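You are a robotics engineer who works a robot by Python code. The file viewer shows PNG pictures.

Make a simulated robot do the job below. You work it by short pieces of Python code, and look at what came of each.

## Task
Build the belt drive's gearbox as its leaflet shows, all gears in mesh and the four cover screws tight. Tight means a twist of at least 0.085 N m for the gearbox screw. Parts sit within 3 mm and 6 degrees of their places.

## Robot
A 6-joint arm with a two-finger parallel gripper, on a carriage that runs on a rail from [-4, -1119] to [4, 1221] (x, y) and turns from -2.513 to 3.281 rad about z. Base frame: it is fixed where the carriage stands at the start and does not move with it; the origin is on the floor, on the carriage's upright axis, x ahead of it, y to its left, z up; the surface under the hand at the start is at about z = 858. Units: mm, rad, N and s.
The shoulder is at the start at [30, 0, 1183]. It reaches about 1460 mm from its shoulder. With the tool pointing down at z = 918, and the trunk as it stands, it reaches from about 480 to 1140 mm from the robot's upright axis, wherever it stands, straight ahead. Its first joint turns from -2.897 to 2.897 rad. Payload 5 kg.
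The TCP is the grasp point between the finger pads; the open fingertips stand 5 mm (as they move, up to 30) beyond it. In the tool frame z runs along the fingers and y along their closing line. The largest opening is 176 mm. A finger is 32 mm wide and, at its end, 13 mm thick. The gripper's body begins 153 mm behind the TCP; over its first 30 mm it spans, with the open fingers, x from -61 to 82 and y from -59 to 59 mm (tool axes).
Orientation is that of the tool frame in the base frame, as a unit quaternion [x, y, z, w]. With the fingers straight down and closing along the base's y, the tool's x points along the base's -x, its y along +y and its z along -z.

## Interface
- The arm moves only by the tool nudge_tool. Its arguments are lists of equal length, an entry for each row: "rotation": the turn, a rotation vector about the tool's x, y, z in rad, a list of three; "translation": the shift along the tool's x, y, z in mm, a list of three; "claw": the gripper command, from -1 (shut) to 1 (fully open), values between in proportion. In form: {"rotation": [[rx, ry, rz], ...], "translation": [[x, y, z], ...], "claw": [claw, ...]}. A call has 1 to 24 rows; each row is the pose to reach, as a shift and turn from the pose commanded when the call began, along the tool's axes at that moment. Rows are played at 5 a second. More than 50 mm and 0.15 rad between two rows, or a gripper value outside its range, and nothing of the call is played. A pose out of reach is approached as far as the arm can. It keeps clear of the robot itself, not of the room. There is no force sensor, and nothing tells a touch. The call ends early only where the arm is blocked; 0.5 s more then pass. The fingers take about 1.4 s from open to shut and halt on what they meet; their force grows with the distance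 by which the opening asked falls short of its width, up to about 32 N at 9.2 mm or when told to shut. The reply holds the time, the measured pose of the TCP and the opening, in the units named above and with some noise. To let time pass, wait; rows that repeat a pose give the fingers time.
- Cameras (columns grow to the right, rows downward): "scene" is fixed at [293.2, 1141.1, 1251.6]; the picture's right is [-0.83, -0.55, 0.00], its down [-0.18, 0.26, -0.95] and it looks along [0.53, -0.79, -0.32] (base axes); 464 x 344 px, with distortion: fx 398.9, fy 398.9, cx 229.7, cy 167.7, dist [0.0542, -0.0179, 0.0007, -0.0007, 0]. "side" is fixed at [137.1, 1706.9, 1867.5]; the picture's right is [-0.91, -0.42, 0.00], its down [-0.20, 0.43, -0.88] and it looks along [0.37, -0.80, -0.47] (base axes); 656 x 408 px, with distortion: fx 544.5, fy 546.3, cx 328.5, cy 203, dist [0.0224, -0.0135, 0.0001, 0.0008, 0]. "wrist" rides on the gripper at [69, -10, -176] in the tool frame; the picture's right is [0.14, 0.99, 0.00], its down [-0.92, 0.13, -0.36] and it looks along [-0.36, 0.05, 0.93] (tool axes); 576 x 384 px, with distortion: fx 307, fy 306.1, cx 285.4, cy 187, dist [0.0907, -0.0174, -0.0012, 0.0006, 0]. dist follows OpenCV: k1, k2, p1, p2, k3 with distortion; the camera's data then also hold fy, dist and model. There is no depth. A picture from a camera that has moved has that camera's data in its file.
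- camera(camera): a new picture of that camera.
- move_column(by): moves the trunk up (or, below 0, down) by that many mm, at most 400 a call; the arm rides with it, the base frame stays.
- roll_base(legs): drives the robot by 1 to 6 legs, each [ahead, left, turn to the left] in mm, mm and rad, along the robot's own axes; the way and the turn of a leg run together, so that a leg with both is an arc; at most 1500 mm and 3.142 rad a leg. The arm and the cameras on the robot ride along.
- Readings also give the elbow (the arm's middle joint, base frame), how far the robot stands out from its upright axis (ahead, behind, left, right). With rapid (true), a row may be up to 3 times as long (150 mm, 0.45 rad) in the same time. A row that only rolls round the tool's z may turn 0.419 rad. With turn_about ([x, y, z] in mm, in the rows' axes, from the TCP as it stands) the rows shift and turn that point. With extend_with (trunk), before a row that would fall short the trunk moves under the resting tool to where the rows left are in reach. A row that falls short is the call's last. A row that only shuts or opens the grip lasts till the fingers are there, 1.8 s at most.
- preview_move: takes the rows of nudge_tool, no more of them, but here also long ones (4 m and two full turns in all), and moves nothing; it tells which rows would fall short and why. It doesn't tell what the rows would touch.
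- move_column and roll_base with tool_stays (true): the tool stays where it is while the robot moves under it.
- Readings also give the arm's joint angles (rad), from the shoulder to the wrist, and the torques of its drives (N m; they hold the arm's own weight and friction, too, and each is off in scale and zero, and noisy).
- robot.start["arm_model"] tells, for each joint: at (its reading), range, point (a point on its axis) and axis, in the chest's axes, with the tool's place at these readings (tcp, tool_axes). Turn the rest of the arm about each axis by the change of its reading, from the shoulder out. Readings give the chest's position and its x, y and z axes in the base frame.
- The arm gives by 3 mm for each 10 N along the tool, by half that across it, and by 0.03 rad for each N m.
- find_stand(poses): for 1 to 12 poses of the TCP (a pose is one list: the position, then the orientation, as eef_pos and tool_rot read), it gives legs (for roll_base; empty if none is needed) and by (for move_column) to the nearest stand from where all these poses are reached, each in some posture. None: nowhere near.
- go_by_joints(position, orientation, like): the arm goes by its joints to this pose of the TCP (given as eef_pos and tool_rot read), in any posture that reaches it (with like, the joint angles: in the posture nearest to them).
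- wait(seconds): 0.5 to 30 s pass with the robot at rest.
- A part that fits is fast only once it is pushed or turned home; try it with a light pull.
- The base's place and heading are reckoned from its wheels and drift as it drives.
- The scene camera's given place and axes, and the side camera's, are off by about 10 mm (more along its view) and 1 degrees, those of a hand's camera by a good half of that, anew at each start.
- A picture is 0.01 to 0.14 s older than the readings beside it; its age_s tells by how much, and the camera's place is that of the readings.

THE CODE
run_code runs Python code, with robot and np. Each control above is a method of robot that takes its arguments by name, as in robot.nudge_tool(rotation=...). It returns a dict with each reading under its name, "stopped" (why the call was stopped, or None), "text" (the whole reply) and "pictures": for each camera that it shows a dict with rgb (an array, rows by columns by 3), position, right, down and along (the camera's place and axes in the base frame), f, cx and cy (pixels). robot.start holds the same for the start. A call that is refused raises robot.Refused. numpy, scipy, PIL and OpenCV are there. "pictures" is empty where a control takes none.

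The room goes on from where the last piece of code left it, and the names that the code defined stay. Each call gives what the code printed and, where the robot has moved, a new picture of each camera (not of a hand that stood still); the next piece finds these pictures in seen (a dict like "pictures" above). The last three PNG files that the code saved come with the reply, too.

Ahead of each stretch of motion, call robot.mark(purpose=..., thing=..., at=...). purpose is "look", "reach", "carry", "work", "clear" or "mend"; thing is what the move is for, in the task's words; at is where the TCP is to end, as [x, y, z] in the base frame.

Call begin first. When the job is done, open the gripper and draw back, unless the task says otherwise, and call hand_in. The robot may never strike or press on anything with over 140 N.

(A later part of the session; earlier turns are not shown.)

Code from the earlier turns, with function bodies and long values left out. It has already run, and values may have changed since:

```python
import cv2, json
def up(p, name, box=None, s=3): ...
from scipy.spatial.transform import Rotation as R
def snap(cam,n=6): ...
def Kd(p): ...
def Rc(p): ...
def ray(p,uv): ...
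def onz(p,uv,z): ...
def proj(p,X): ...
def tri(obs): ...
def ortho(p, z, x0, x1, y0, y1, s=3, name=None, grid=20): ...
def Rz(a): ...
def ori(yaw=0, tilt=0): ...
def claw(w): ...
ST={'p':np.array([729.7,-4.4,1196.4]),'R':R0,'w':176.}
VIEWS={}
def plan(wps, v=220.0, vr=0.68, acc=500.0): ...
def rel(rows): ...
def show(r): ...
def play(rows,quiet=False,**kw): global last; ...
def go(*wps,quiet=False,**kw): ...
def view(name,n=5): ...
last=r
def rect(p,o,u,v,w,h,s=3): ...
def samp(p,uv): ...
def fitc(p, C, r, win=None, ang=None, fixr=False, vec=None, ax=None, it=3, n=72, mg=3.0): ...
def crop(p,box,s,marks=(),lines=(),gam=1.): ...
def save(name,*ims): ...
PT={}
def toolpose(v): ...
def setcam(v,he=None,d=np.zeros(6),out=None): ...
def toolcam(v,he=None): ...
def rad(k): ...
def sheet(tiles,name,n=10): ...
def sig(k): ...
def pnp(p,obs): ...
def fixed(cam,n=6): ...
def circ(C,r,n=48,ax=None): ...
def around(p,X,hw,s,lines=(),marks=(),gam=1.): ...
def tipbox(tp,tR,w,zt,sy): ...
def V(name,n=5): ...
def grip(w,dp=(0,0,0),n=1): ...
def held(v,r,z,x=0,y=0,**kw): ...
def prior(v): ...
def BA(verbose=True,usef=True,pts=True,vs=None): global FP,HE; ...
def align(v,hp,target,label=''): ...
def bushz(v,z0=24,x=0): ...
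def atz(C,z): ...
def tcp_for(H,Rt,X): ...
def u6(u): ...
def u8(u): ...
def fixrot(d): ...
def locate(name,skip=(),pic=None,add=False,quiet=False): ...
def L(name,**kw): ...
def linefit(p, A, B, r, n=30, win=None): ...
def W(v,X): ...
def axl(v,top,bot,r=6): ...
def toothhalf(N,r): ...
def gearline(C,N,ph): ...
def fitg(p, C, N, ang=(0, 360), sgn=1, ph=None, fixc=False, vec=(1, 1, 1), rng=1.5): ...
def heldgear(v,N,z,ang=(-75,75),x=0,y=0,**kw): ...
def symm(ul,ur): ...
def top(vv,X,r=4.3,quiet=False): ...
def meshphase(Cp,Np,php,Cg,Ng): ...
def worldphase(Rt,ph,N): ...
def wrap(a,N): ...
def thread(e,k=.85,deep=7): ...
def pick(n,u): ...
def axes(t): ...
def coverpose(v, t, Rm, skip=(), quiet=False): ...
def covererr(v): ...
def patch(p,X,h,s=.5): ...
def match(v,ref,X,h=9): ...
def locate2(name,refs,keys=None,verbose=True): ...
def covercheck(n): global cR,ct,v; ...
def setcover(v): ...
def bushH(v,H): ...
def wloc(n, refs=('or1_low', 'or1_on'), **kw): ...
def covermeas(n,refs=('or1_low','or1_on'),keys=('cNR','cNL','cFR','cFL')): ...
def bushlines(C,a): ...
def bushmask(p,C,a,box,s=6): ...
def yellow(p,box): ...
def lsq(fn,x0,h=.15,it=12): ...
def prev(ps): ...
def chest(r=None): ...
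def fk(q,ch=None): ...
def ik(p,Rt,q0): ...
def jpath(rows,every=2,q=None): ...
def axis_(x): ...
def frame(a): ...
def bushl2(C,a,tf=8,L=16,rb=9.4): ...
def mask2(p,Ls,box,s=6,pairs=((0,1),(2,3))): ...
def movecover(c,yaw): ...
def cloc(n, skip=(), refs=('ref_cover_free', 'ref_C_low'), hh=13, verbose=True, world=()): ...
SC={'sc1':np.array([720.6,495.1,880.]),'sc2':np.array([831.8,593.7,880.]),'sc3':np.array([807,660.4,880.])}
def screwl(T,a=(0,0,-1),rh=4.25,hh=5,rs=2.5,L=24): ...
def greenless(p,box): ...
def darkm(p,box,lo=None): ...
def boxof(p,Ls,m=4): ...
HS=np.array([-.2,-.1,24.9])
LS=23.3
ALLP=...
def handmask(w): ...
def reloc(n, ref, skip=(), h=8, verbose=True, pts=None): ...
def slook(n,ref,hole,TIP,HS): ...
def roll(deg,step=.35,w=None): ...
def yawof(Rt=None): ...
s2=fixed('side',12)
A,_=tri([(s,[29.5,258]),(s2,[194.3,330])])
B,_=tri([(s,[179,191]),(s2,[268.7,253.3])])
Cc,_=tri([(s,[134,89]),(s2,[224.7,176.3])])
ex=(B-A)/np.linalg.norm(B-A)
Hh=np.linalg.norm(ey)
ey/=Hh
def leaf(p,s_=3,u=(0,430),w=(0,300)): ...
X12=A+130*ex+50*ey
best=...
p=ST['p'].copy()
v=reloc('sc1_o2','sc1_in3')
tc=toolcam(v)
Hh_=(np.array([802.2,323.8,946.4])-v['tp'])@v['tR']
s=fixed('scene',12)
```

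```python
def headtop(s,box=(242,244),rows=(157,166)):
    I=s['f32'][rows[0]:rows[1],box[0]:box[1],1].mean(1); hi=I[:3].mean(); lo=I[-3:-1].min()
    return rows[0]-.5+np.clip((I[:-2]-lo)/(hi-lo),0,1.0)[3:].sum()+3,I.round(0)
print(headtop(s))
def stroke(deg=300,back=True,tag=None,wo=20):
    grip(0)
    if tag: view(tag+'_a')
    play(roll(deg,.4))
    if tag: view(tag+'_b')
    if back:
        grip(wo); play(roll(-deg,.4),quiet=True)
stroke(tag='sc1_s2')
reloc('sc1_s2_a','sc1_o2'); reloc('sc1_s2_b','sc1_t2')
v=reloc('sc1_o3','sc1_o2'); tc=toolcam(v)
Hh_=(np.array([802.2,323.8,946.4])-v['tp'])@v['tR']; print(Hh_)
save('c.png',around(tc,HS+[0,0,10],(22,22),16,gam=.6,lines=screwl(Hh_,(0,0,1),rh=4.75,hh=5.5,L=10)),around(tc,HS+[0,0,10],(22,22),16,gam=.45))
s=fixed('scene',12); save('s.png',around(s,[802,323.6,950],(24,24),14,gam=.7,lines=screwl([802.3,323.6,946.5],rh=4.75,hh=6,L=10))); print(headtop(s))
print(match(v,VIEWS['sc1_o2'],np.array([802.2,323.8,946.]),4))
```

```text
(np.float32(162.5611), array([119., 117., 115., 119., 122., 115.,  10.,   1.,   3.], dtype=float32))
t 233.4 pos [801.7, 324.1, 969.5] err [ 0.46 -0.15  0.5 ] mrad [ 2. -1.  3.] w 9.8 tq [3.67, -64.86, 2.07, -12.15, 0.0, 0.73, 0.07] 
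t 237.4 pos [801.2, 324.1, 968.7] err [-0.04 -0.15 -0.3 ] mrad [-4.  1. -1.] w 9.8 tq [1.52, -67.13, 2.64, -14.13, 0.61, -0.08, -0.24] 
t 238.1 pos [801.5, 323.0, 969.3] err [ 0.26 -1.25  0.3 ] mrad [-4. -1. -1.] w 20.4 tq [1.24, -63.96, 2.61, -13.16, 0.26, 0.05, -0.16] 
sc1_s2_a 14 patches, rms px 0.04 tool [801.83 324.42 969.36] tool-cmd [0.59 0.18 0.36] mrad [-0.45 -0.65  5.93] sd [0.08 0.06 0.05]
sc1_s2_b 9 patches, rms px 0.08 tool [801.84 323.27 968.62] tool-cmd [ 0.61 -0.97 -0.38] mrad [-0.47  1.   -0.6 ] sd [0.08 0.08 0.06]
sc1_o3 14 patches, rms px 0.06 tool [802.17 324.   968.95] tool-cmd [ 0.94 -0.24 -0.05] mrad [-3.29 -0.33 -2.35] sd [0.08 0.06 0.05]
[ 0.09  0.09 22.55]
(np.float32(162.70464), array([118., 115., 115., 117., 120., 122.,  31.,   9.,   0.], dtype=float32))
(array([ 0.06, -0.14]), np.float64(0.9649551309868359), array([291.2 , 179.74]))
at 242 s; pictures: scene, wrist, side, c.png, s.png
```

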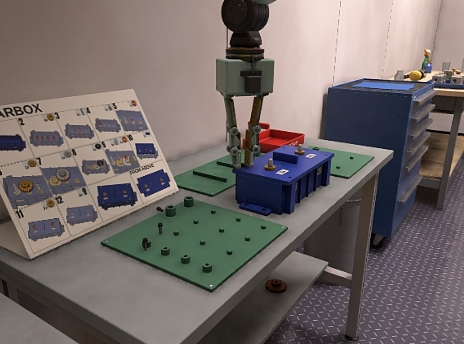

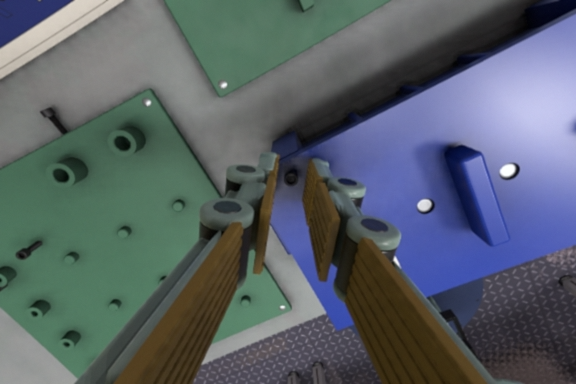

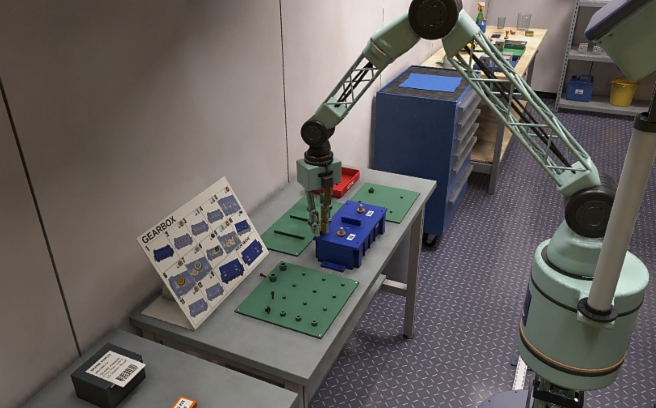

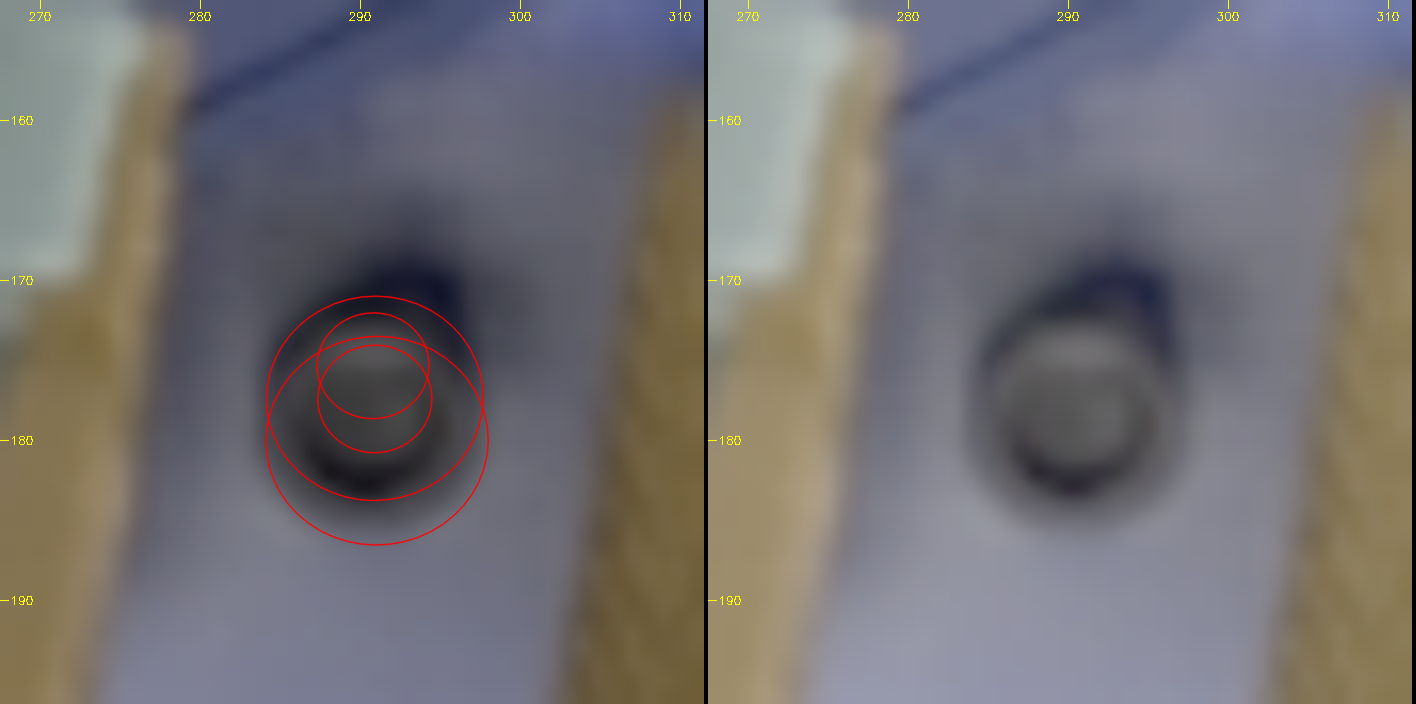

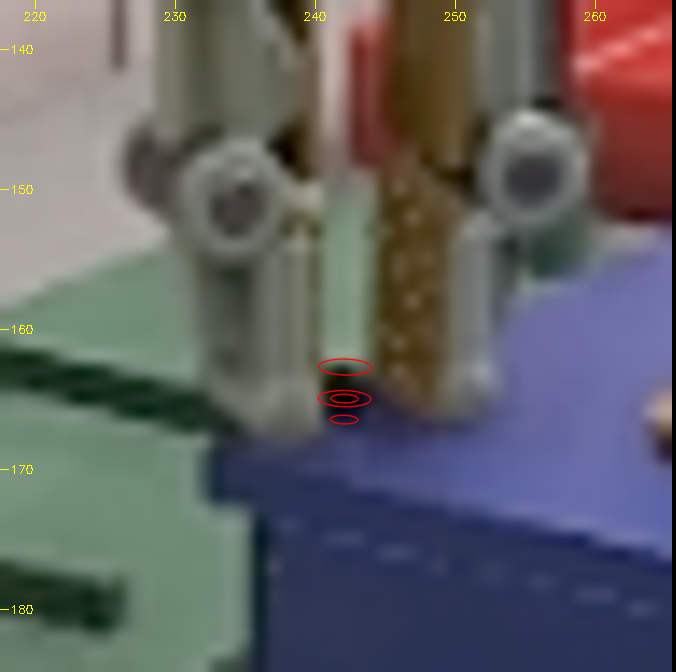

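```python
stroke(304,back=False,tag='sc1_s3'); print(last['joint angles'][6])
grip(20); play(roll(-328,.4),quiet=True); print(last['joint angles'][6])
s=fixed('scene',12); print(headtop(s))
stroke(328,back=False,tag='sc1_s4')
reloc('sc1_s3_a','sc1_o2'); reloc('sc1_s3_b','sc1_t2'); reloc('sc1_s4_a','sc1_in3'); reloc('sc1_s4_b','sc1_t2')
TURN={'FL':315+300+304+328}
```

```text
t 242.7 pos [800.7, 324.9, 969.2] err [-0.54  0.65  0.2 ] mrad [-0. -0.  3.] w 9.7 tq [1.94, -64.73, 2.19, -12.97, 0.24, 0.28, 0.07] 
t 246.8 pos [801.0, 323.6, 967.5] err [-0.24 -0.65 -1.5 ] mrad [-4. -1. -7.] w 9.7 tq [0.5, -67.11, 2.29, -13.32, 1.32, 0.64, -0.49] 
2.875
t 247.4 pos [801.3, 323.6, 969.7] err [ 0.06 -0.65  0.7 ] mrad [-2. -2. -0.] w 20.5 tq [2.01, -65.06, 2.19, -13.12, 0.24, 0.08, -0.01] 
-2.869
(np.float32(162.5), array([ 85.,  85.,  86.,  86.,  86.,  86.,  84., 100., 106.], dtype=float32))
t 252.2 pos [801.5, 322.8, 968.5] err [ 0.26 -1.45 -0.5 ] mrad [ 4. -0. -2.] w 9.4 tq [2.64, -64.23, 2.31, -13.17, 0.34, 0.08, 0.01] 
t 256.5 pos [801.1, 322.8, 968.2] err [-0.14 -1.45 -0.8 ] mrad [ 2. -2. -3.] w 9.4 tq [-0.89, -69.76, 2.09, -14.41, 0.71, 0.9, -0.11] 
sc1_s3_a 14 patches, rms px 0.05 tool [802.36 324.21 968.79] tool-cmd [ 1.13 -0.04 -0.21] mrad [-3.01 -0.49  5.09] sd [0.08 0.06 0.05]
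sc1_s3_b 9 patches, rms px 0.3 tool [802.02 323.81 968.67] tool-cmd [ 0.79 -0.44 -0.33] mrad [ 0.41 -1.98 -1.8 ] sd [0.13 0.14 0.22]
sc1_s4_a 12 patches, rms px 0.09 tool [802.29 323.67 968.8 ] tool-cmd [ 1.06 -0.58 -0.2 ] mrad [ 2.22 -2.32 -0.26] sd [0.06 0.08 0.05]
sc1_s4_b 9 patches, rms px 0.39 tool [801.07 323.04 968.05] tool-cmd [-0.16 -1.2  -0.95] mrad [ 2.41 -4.32  5.2 ] sd [0.13 0.1  0.1 ]
at 256 s; pictures: scene, wrist, side
```

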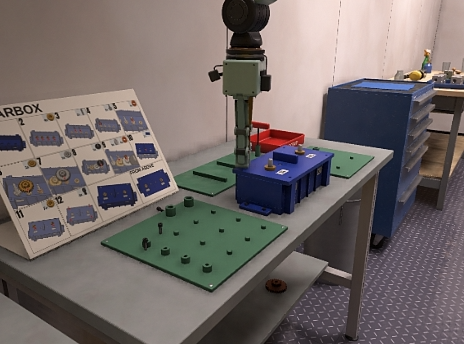

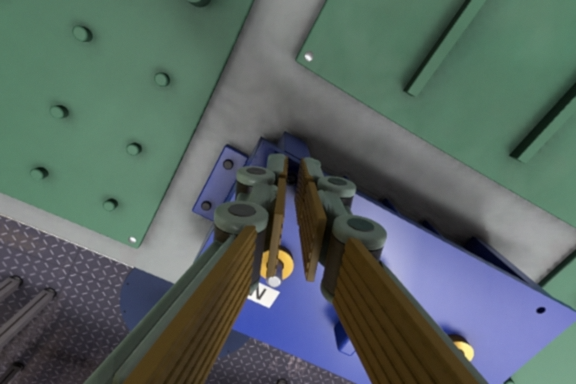

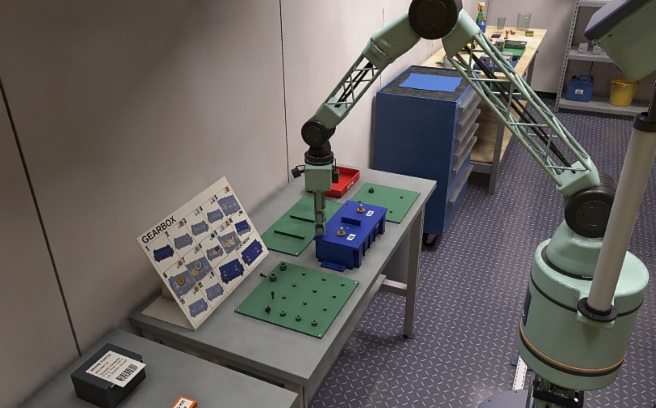

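```python
robot.mark(purpose='clear',thing='screw',at=[801.2,324.2,1000])
grip(22)
tgt=SC['sc2']+[0,0,24]
robot.mark(purpose='reach',thing='screw',at=tgt.tolist())
rows=plan([dict(p=[801.5,324.5,1005],R=ori(-150),r=15),dict(p=[815,470,995],R=ori(-85),w=24,r=60),dict(p=tgt+[0,0,40],R=ori(-22),r=25),dict(p=tgt,R=ori(-15),v=90)],vr=.72); jpath(rows,4)
play(rows)
def picklook(n,T0,refs):
    v=L(n,quiet=True); v=locate2(n,refs); tc=toolcam(v); T=(T0-v['tp'])@v['tR']
    b=boxof(tc,screwl(T,(0,0,1),rh=4.75,hh=6,L=23.3),3); x0,y0,x1,y1=b; I=v['f32'][y0:y1,x0:x1]; g=(I[...,1]-I[...,0])/(I.mean(-1)+10); bg=np.median(np.concatenate([g[0],g[-1],g[:,0],g[:,-1]])); y=np.clip(1-g/bg,0,1)
    x=lsq(lambda x:(mask2(tc,screwl([x[0],x[1],T[2]],(0,0,1),rh=x[2],hh=6,L=23.3),b)-y).ravel(),[T[0],T[1],4.7]); T2=np.array([x[0],x[1],T[2]]); print('expected',T,'seen',T2,x[2],'world',W(v,T2))
    save('c.png',around(tc,T+[0,0,8],(26,26),14,gam=.6,lines=screwl(T2,(0,0,1),rh=4.7,hh=6,L=23.3)),around(tc,T+[0,0,8],(26,26),14,gam=.6)); return v,T2
v,T2=picklook('sc2_down',SC['sc2'],['sc1_down','F_low_w','white_down'])
```

```text
t 257.3 pos [801.7, 323.9, 970.3] err [ 0.46 -0.35  1.3 ] mrad [ 0.  0. -0.] w 21.5 tq [2.17, -63.96, 2.62, -13.07, 0.42, 0.09, 0.05] 
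0 [801. 324. 979.] [-0.08  0.69  1.79  0.    0.66  2.82]
4 [ 806.  377. 1001.] [-0.15  0.68  1.75  0.    0.71  2.36]
8 [813. 449. 996.] [-0.24  0.71  1.7   0.    0.74  1.89]
12 [821. 515. 977.] [-0.31  0.76  1.64  0.    0.75  1.41]
16 [829. 579. 951.] [-0.38  0.82  1.57  0.    0.76  0.92]
20 [831. 596. 904.] [-0.4   0.88  1.55  0.    0.71  0.67]
20 [831. 596. 904.] [-0.4   0.88  1.55  0.    0.71  0.67]
max step [0.02 0.02 0.02 0.   0.03 0.12]
t 262.0 pos [832.6, 597.4, 902.7] err [ 2.   1.6 -1. ] mrad [-2. -2.  1.] w 23.7 tq [1.72, -73.59, 2.77, -14.19, 0.47, 0.28, -0.01] 
sc2_down {'q9': (2, [0.1, 0.0]), 'q10': (1, [-1.0, -1.8])} 
  tool [831.92 597.11 903.86] tool-cmd [1.32 1.31 0.16] mrad [-2.96 -0.97 -0.4 ] sd [0.09 0.1  0.18 1.12 1.15 0.64]
expected [ 0.98 -1.54 24.16] seen [ 0.25 -1.51 24.16] 3.878049735745161 world [831.31 595.64 879.7 ]
at 262 s; pictures: scene, wrist, side, c.png
```

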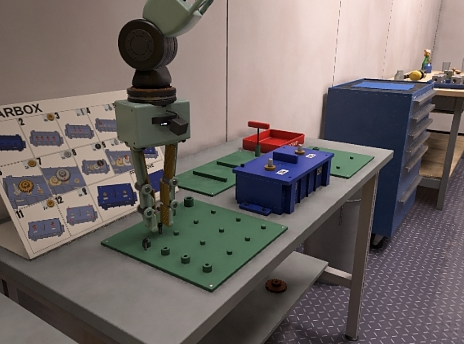

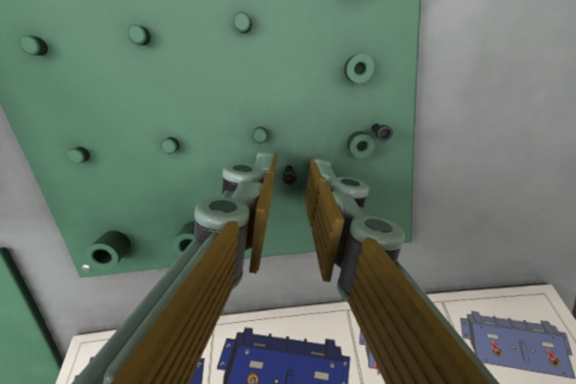

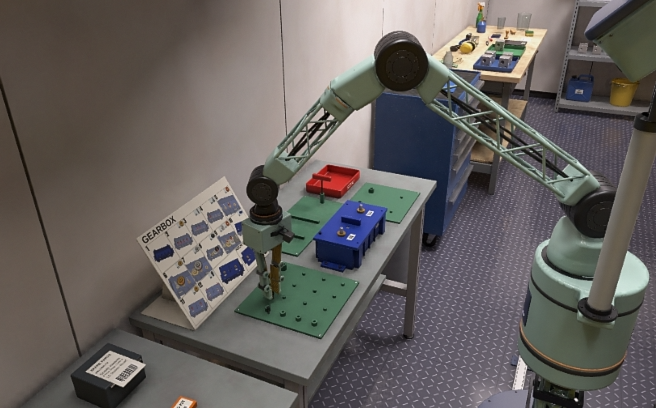

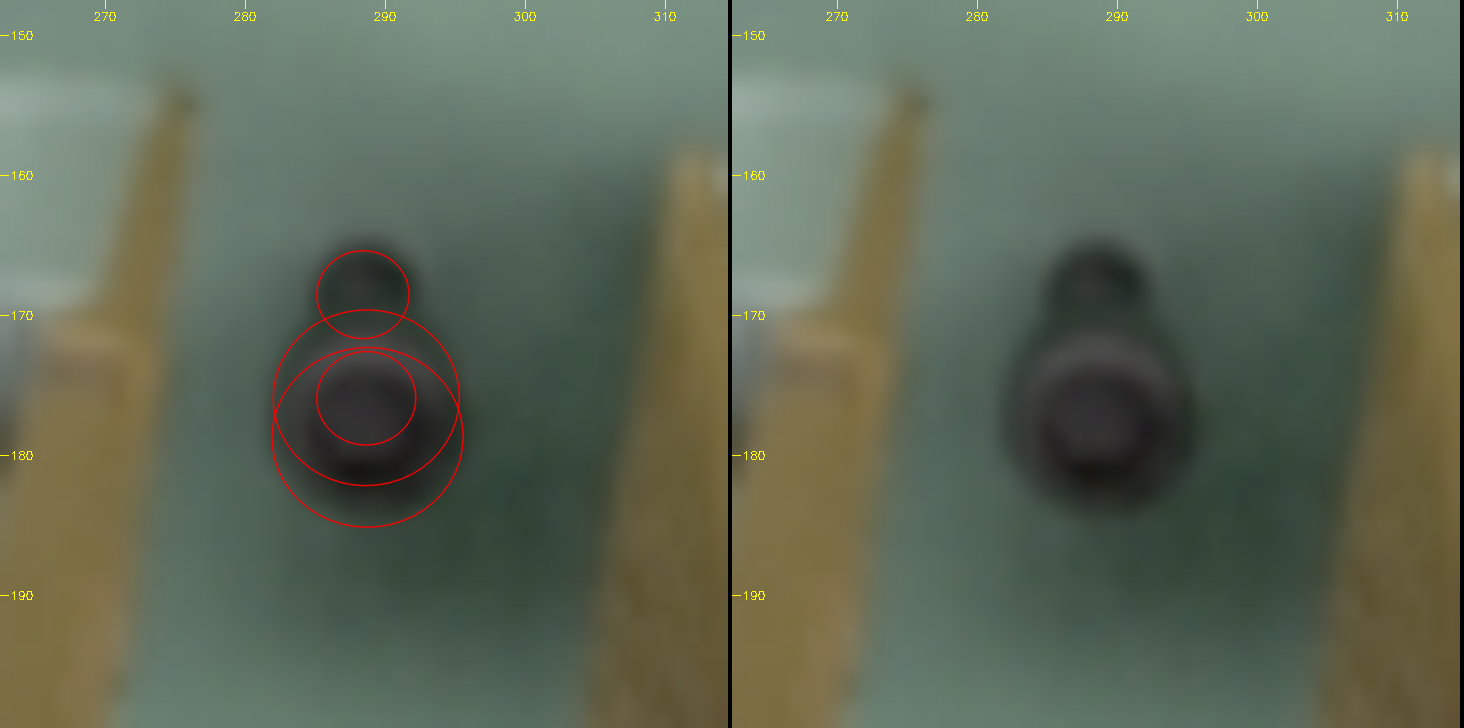

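```python
d=ST['R'].apply([.4,-1.2,0])
play([(ST['p']+d,ST['R'],18),(ST['p']+d,ST['R'],0)])
v=reloc('sc2_held','sc2_down'); tc=toolcam(v); T=(W(VIEWS['sc2_down'],T2+[.25,0,0])-v['tp'])@v['tR']; print(T)
save('d.png',around(tc,T+[0,0,8],(26,26),14,gam=.6,lines=screwl(T,(0,0,1),rh=4.7,hh=6,L=23.3)),around(tc,T+[0,0,8],(26,26),14,gam=.5))
assert 8<last['grip_width']<11
HS=np.array([T[0],-.1,T[2]]); TIP=HS+[0,-.1,LS]
tgt=PT['cNR']+[0,0,12+TIP[2]]
robot.mark(purpose='carry',thing='screw',at=tgt.tolist())
rows=plan([dict(p=ST['p']+[-3,-5,75],R=ori(0),r=40),dict(p=[690,380,1030],R=ori(70),r=80),dict(p=tgt+[0,2,20],R=ori(146),r=15),dict(p=tgt+[0,1,0],R=ori(150),v=60)],vr=.72); jpath(rows,4)
play(rows)
v=cloc('sc2_low'); tc=toolcam(v); up(v,'w.png',s=2)
Ht=(PT['cNR']-v['tp'])@v['tR']; print('hole in tool',Ht)
save('c.png',around(tc,HS+[0,0,15],(22,22),16,gam=.6,lines=screwl(HS,(0,0,1),rh=4.75,hh=6,L=LS)+[circ(Ht,3.1)]),around(tc,HS+[0,0,15],(22,22),16,gam=.6))
```

```text
t 262.7 pos [829.7, 595.7, 903.1] err [-0.2   0.96 -0.6 ] mrad [-2. -2.  1.] w 9.8 tq [1.98, -72.56, 2.05, -14.31, 0.26, 0.19, 0.01] 
sc2_held 9 patches, rms px 0.04 tool [829.93 595.63 903.41] tool-cmd [ 0.03  0.88 -0.29] mrad [-2.03 -3.48  0.29] sd [0.05 0.05 0.13]
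[-0.98  0.4  23.72]
0 [829. 594. 917.] [-0.39  0.86  1.56  0.    0.72  0.62]
4 [791. 534. 992.] [-0.34  0.72  1.69  0.    0.73  0.03]
8 [ 726.  436. 1016.] [-0.25  0.59  1.91  0.    0.65 -0.64]
12 [ 686.  327. 1027.] [-0.1   0.52  2.04  0.    0.59 -1.36]
16 [ 678.  204. 1021.] [ 0.09  0.51  2.06 -0.    0.56 -2.12]
20 [ 671.   98. 1014.] [ 0.25  0.53  2.05  0.    0.56 -2.79]
22 [670.  95. 996.] [ 0.25  0.56  2.05  0.    0.53 -2.86]
max step [0.05 0.04 0.06 0.   0.04 0.19]
t 267.8 pos [671.3, 93.6, 994.3] err [ 0.89 -0.94 -1.27] mrad [-2. -1.  2.] w 9.8 tq [1.82, -52.8, 2.43, -11.02, 0.38, 0.18, -0.04] 
sc2_low {'lo1': [0.1, -0.1], 'li1': [0.0, -0.1], 'cNR': [-0.1, 0.1], 'cNL': [-0.0, 0.1]} 
  tool [671.95  94.4  993.26] tool-cmd [ 1.54 -0.14 -2.3 ] mrad [-1.88 -1.63  1.16] sd [0.12 0.11 0.29 1.05 1.18 0.58]
hole in tool [-1.04  1.47 56.71]
at 268 s; pictures: scene, wrist, side, d.png, w.png, c.png
```

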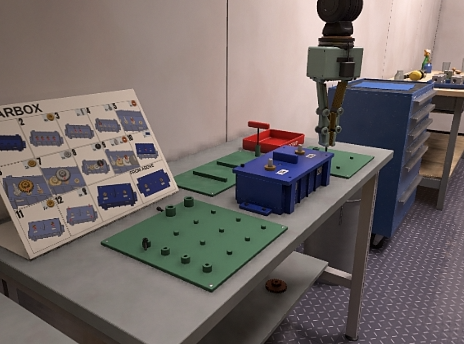

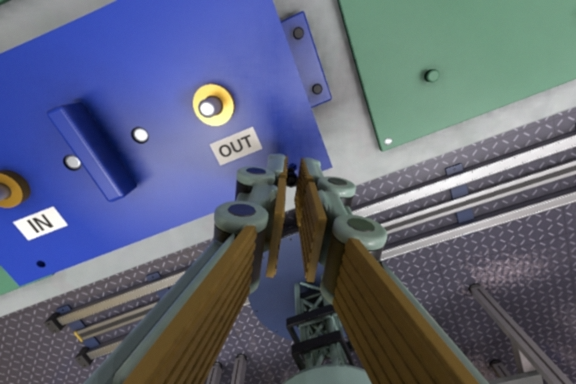

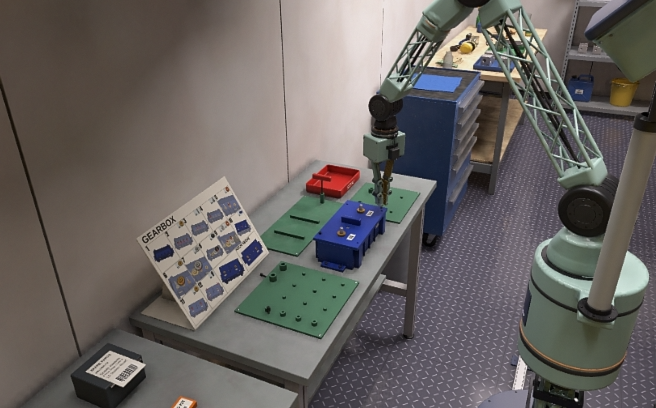

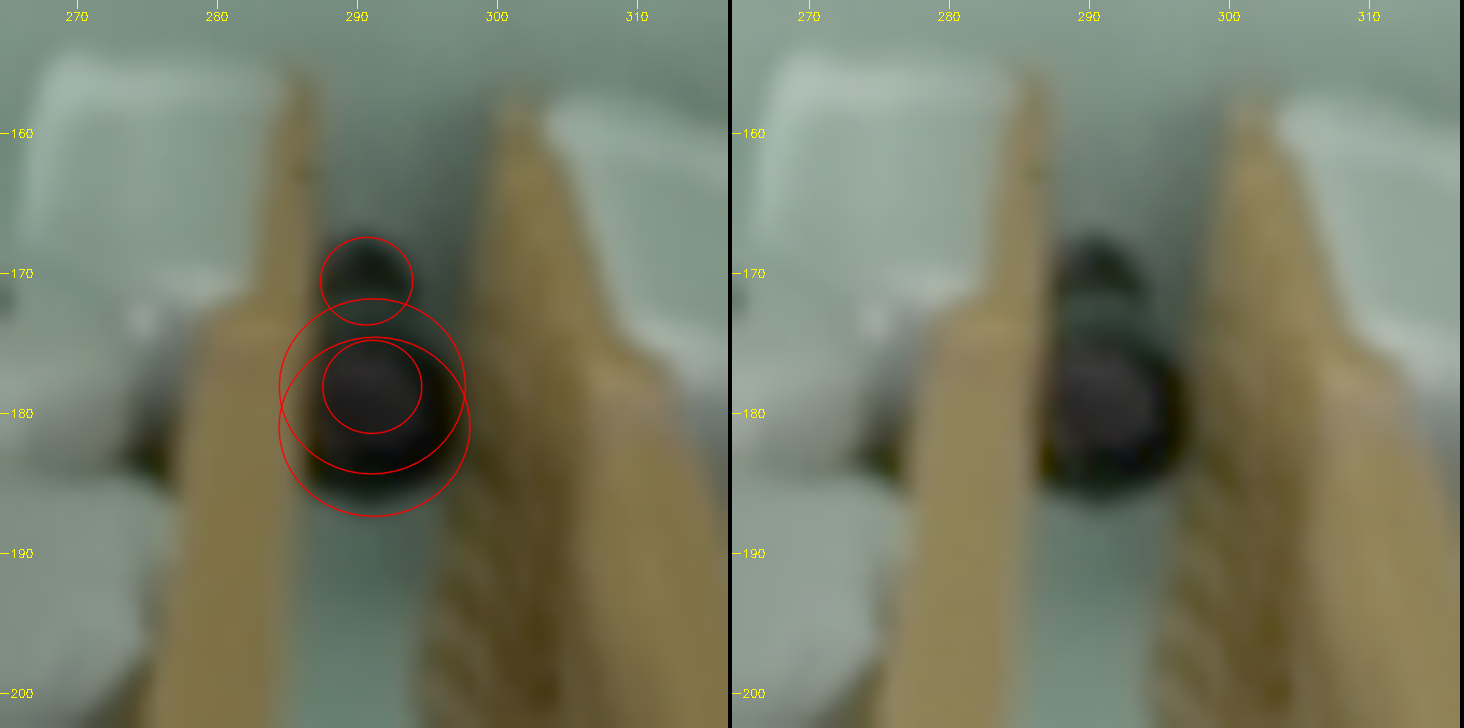

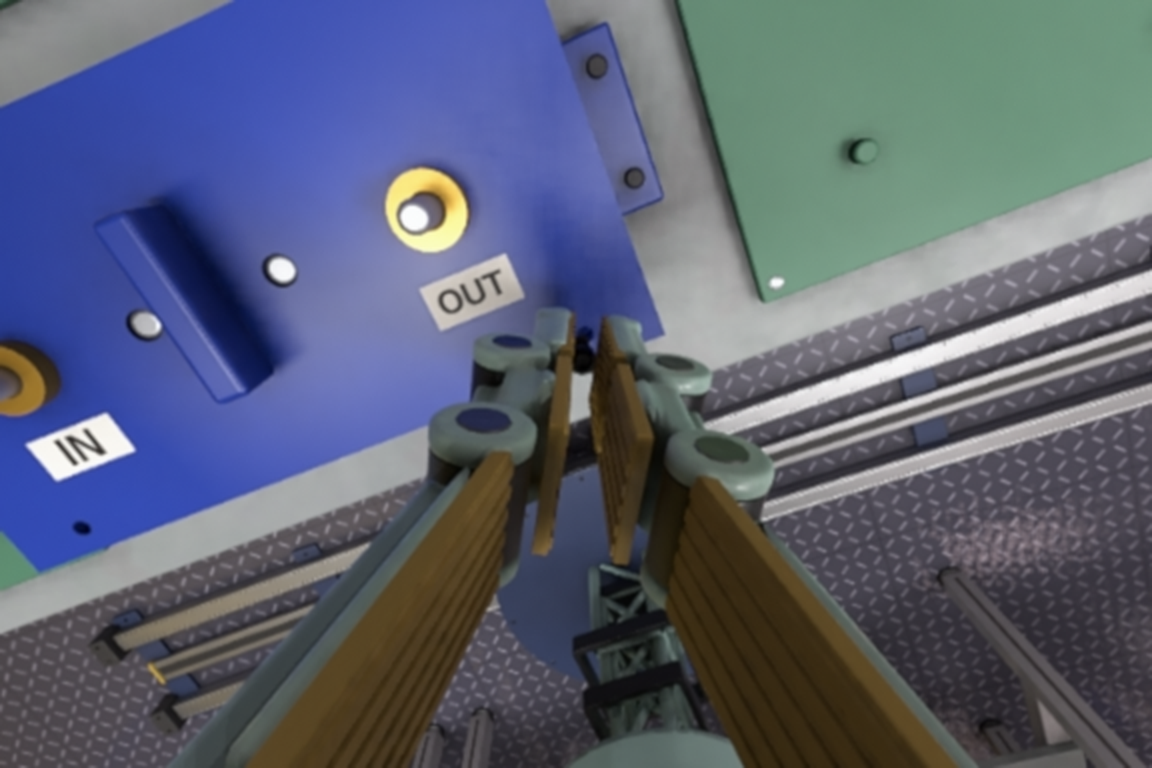

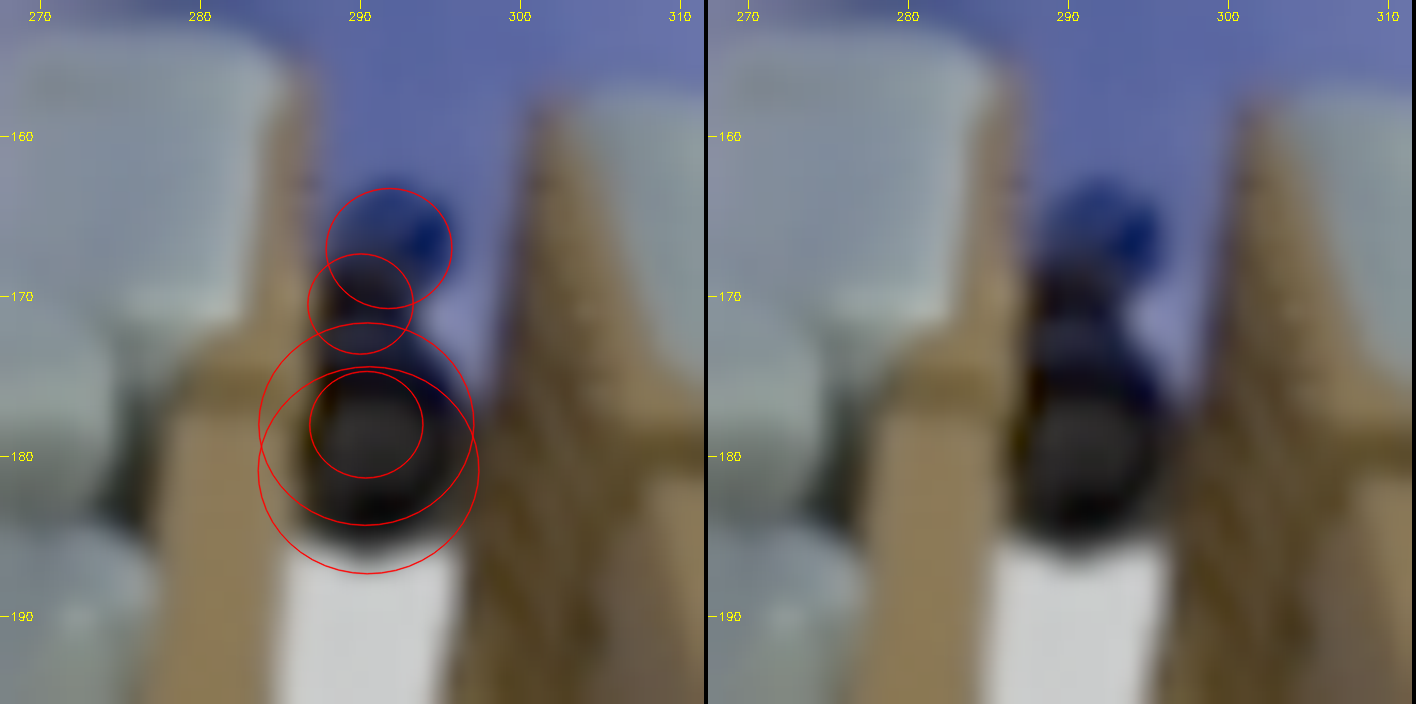

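```python
def holefit(v,k):
    y=yawof(R.from_matrix(v['tR']))+180; f=fitc(v,PT[k],3.1,fixr=True,ang=[(y-110,y+60)],mg=2); print('hole',f['C'],PT[k],round(f['mad'],2)); return f['C']
hole=holefit(v,'cNR'); TIP=np.array([-.85,-.1,47.0]); e=align(v,TIP,hole)
go(dict(p=ST['p']+[.85*e[0],.85*e[1],e[2]+5.5],v=20,r=0),dict(p=ST['p']+[.85*e[0],.85*e[1],e[2]+1.5],v=15))
ALLP.update({'ft3':[712,52,858],'ft4':[760,52,858],'pg':[680,-55,861]})
v,e=slook('sc2_near','sc2_low',hole,TIP,HS)
```

```text
hole [670.61  93.2  936.55] [670.41  93.54 936.55] 0.09
 part at [671.34  94.82 946.26] to go [-0.73 -1.62 -9.71]
t 268.8 pos [669.7, 94.1, 988.6] err [-0.09  0.94  1.25] mrad [-2. -1. -0.] w 9.8 tq [1.83, -53.82, 2.46, -10.76, 0.42, 0.16, -0.06] 
sc2_near 15 patches, rms px 0.1 tool [670.6   93.81 987.15] tool-cmd [ 0.81  0.65 -0.21] mrad [-0.93 -2.67 -0.71] sd [0.06 0.05 0.06]
 part at [670.04  94.28 940.14] to go [ 0.57 -1.08 -3.59]
at 269 s; pictures: scene, wrist, side, c.png
```

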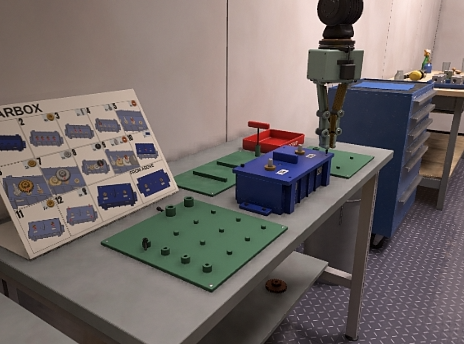

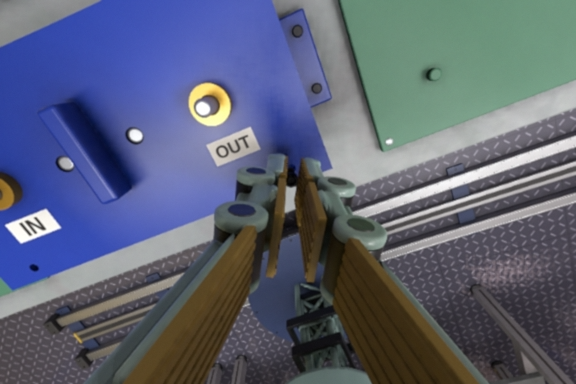

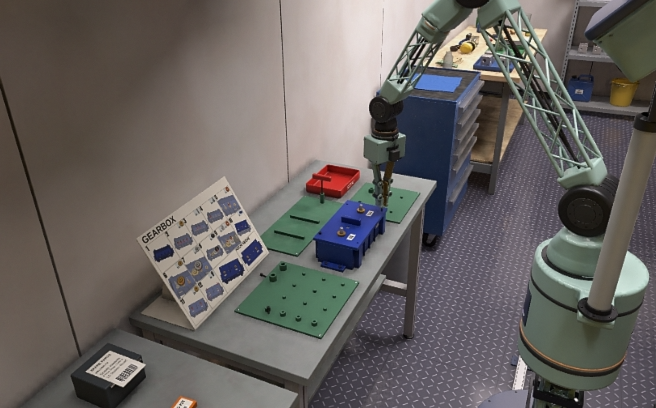

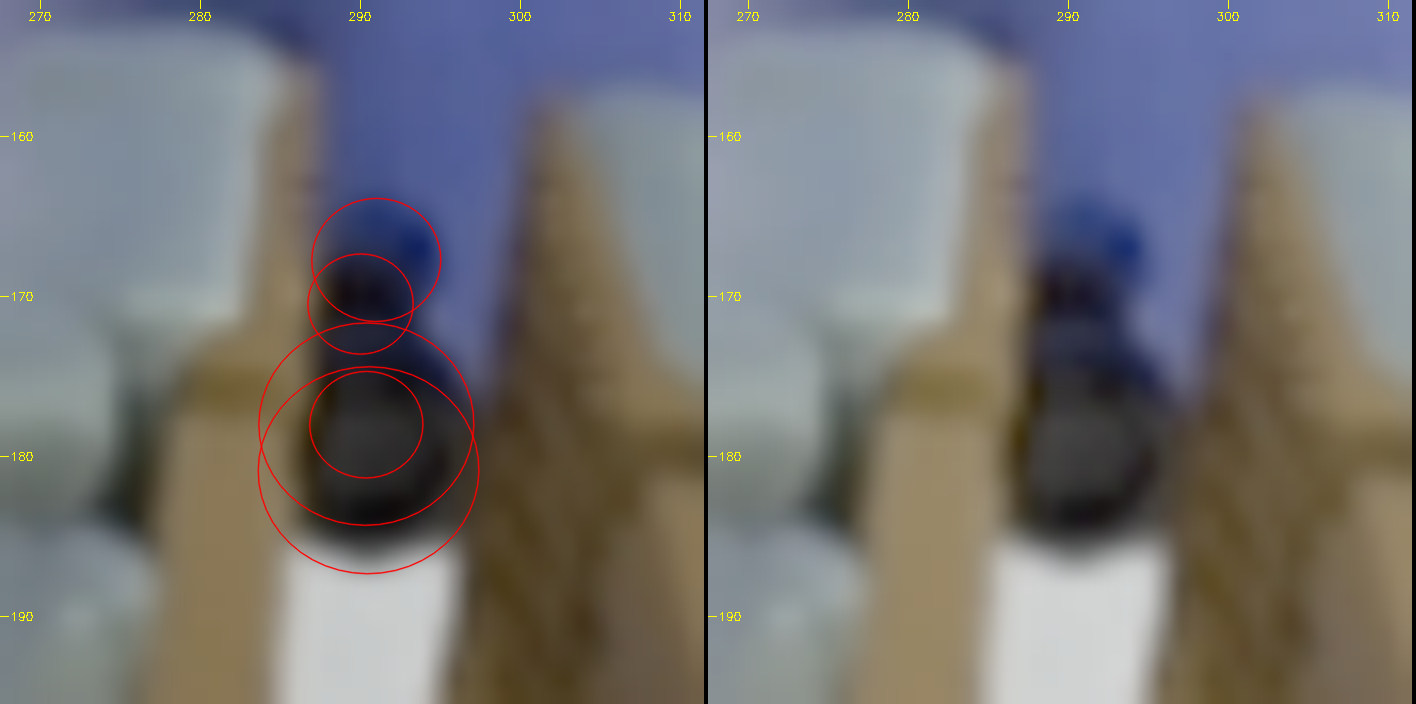

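```python
go(dict(p=ST['p']+[.6,-1.0,-1],v=8,r=0),dict(p=ST['p']+[.6,-1.0,e[2]-3.5],v=15))
v,e=slook('sc2_in','sc2_low',hole,TIP,HS)
```

```text
t 269.6 pos [670.8, 91.4, 983.6] err [ 0.41 -0.76  3.34] mrad [-2. -6. -0.] w 9.8 tq [1.99, -50.12, 2.23, -9.43, 0.37, -0.02, 0.01] 
sc2_in 13 patches, rms px 0.11 tool [671.78  91.38 983.16] tool-cmd [ 1.39 -0.78  2.9 ] mrad [-2.36 -7.05 -0.91] sd [0.07 0.06 0.06]
 part at [671.42  91.78 936.15] to go [-0.81  1.42  0.4 ]
at 270 s; pictures: scene, wrist, side, c.png
```

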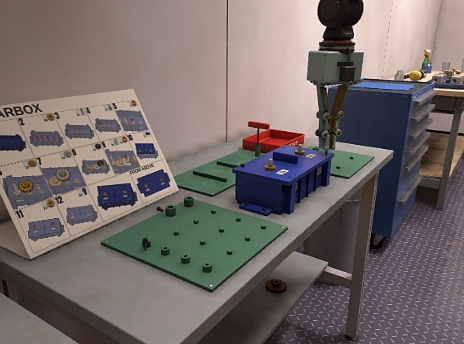

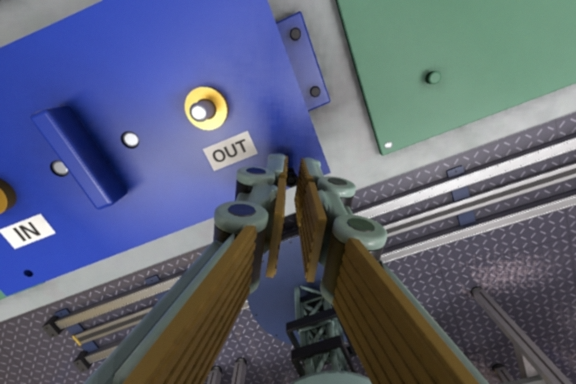

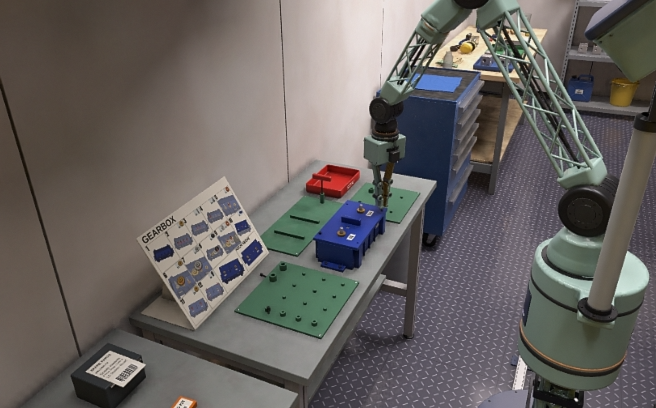

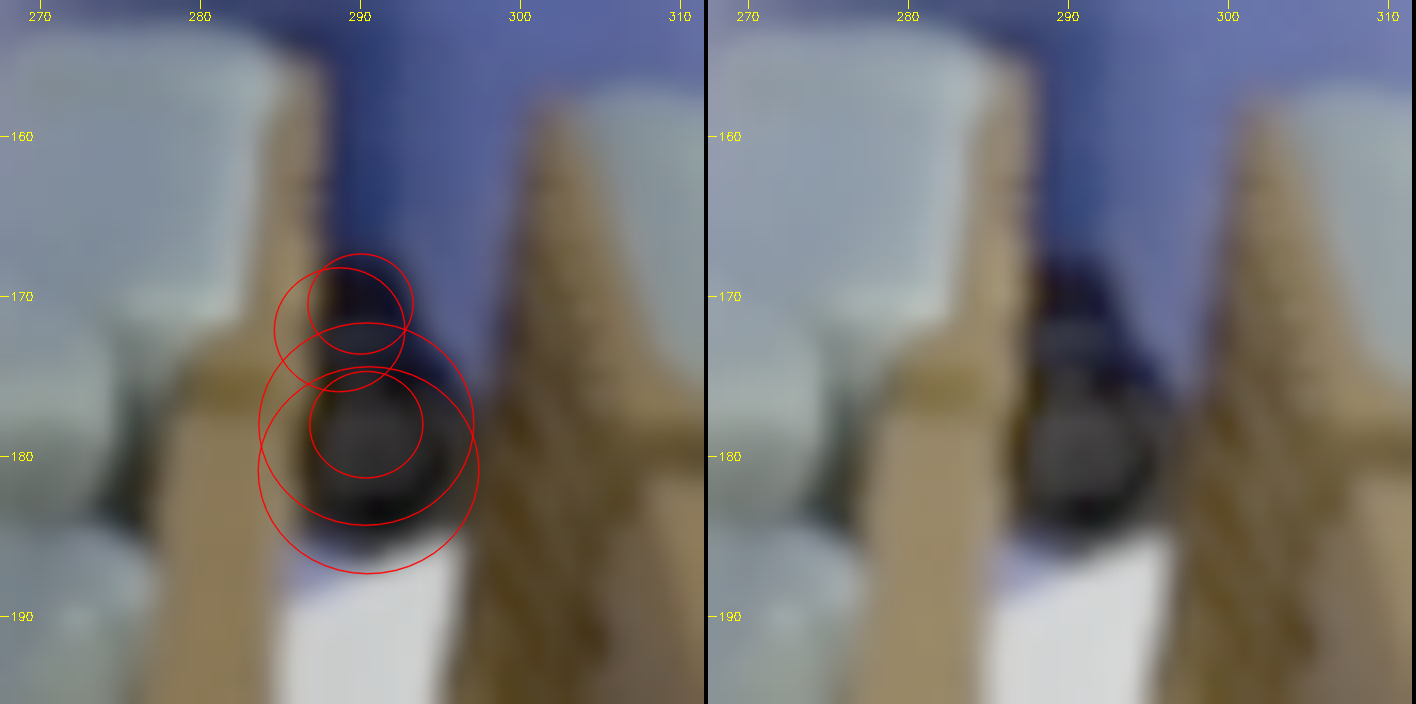

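```python
p=ST['p'].copy()
play([(p+[-.3,.5,1.6],ST['R'],0),(p+[-.7,1.1,1.8],ST['R'],0),(p+[-1.0,1.6,1.6],ST['R'],0)])
v,e=slook('sc2_in1','sc2_low',hole,TIP,HS)
```

```text
t 270.6 pos [669.5, 94.2, 980.9] err [ 0.11  0.44 -0.96] mrad [-1. -2. -2.] w 9.8 tq [1.68, -55.19, 2.09, -11.29, 0.34, 0.25, -0.03] 
sc2_in1 14 patches, rms px 0.15 tool [671.09  93.74 981.88] tool-cmd [ 1.7  -0.02  0.02] mrad [-1.23 -3.73 -0.64] sd [0.06 0.05 0.06]
 part at [670.58  94.2  934.88] to go [ 0.03 -1.    1.67]
at 271 s; pictures: scene, wrist, side, c.png
```

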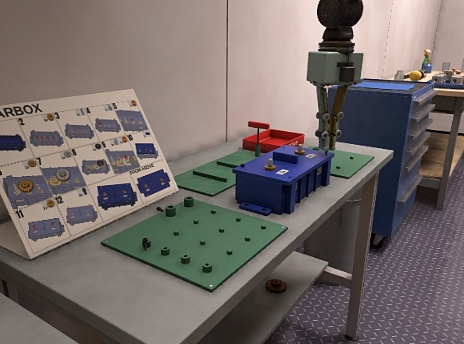

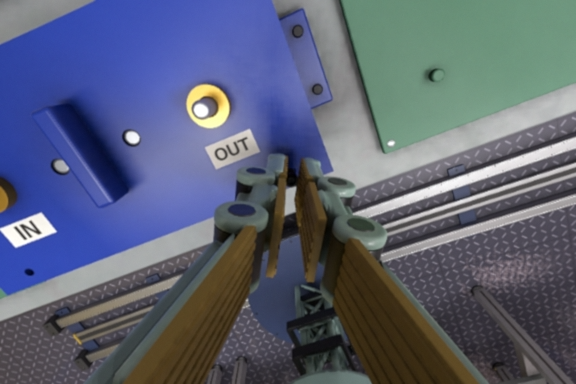

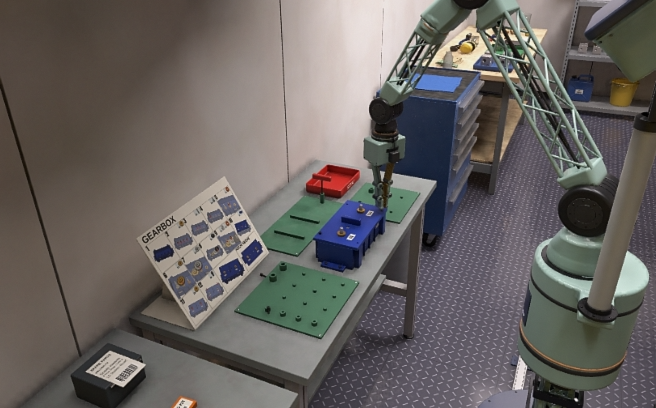

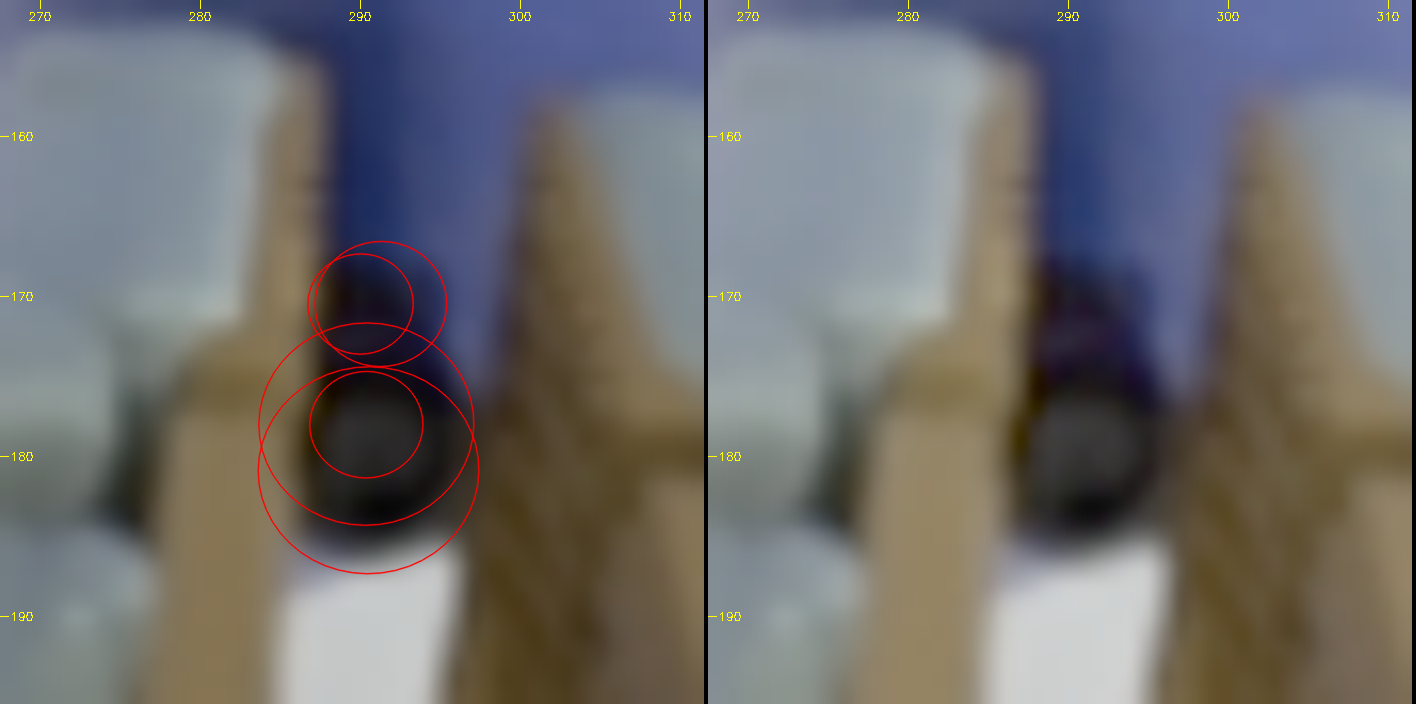

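```python
go(dict(p=ST['p']+[0,-.3,-13],v=15))
v,e=slook('sc2_in2','sc2_low',hole,TIP,HS)
```

```text
t 271.8 pos [669.2, 93.3, 970.2] err [-0.19 -0.16  1.34] mrad [ 2. -1. -2.] w 9.8 tq [3.41, -54.22, 2.61, -11.19, 0.31, -0.47, -0.12] 
sc2_in2 10 patches, rms px 0.09 tool [670.71  93.42 970.77] tool-cmd [ 1.32 -0.04  1.91] mrad [ 0.3  -1.92  0.02] sd [0.06 0.07 0.07]
 part at [670.11  93.95 923.77] to go [ 0.5  -0.75 12.78]
at 272 s; pictures: scene, wrist, side, c.png
```

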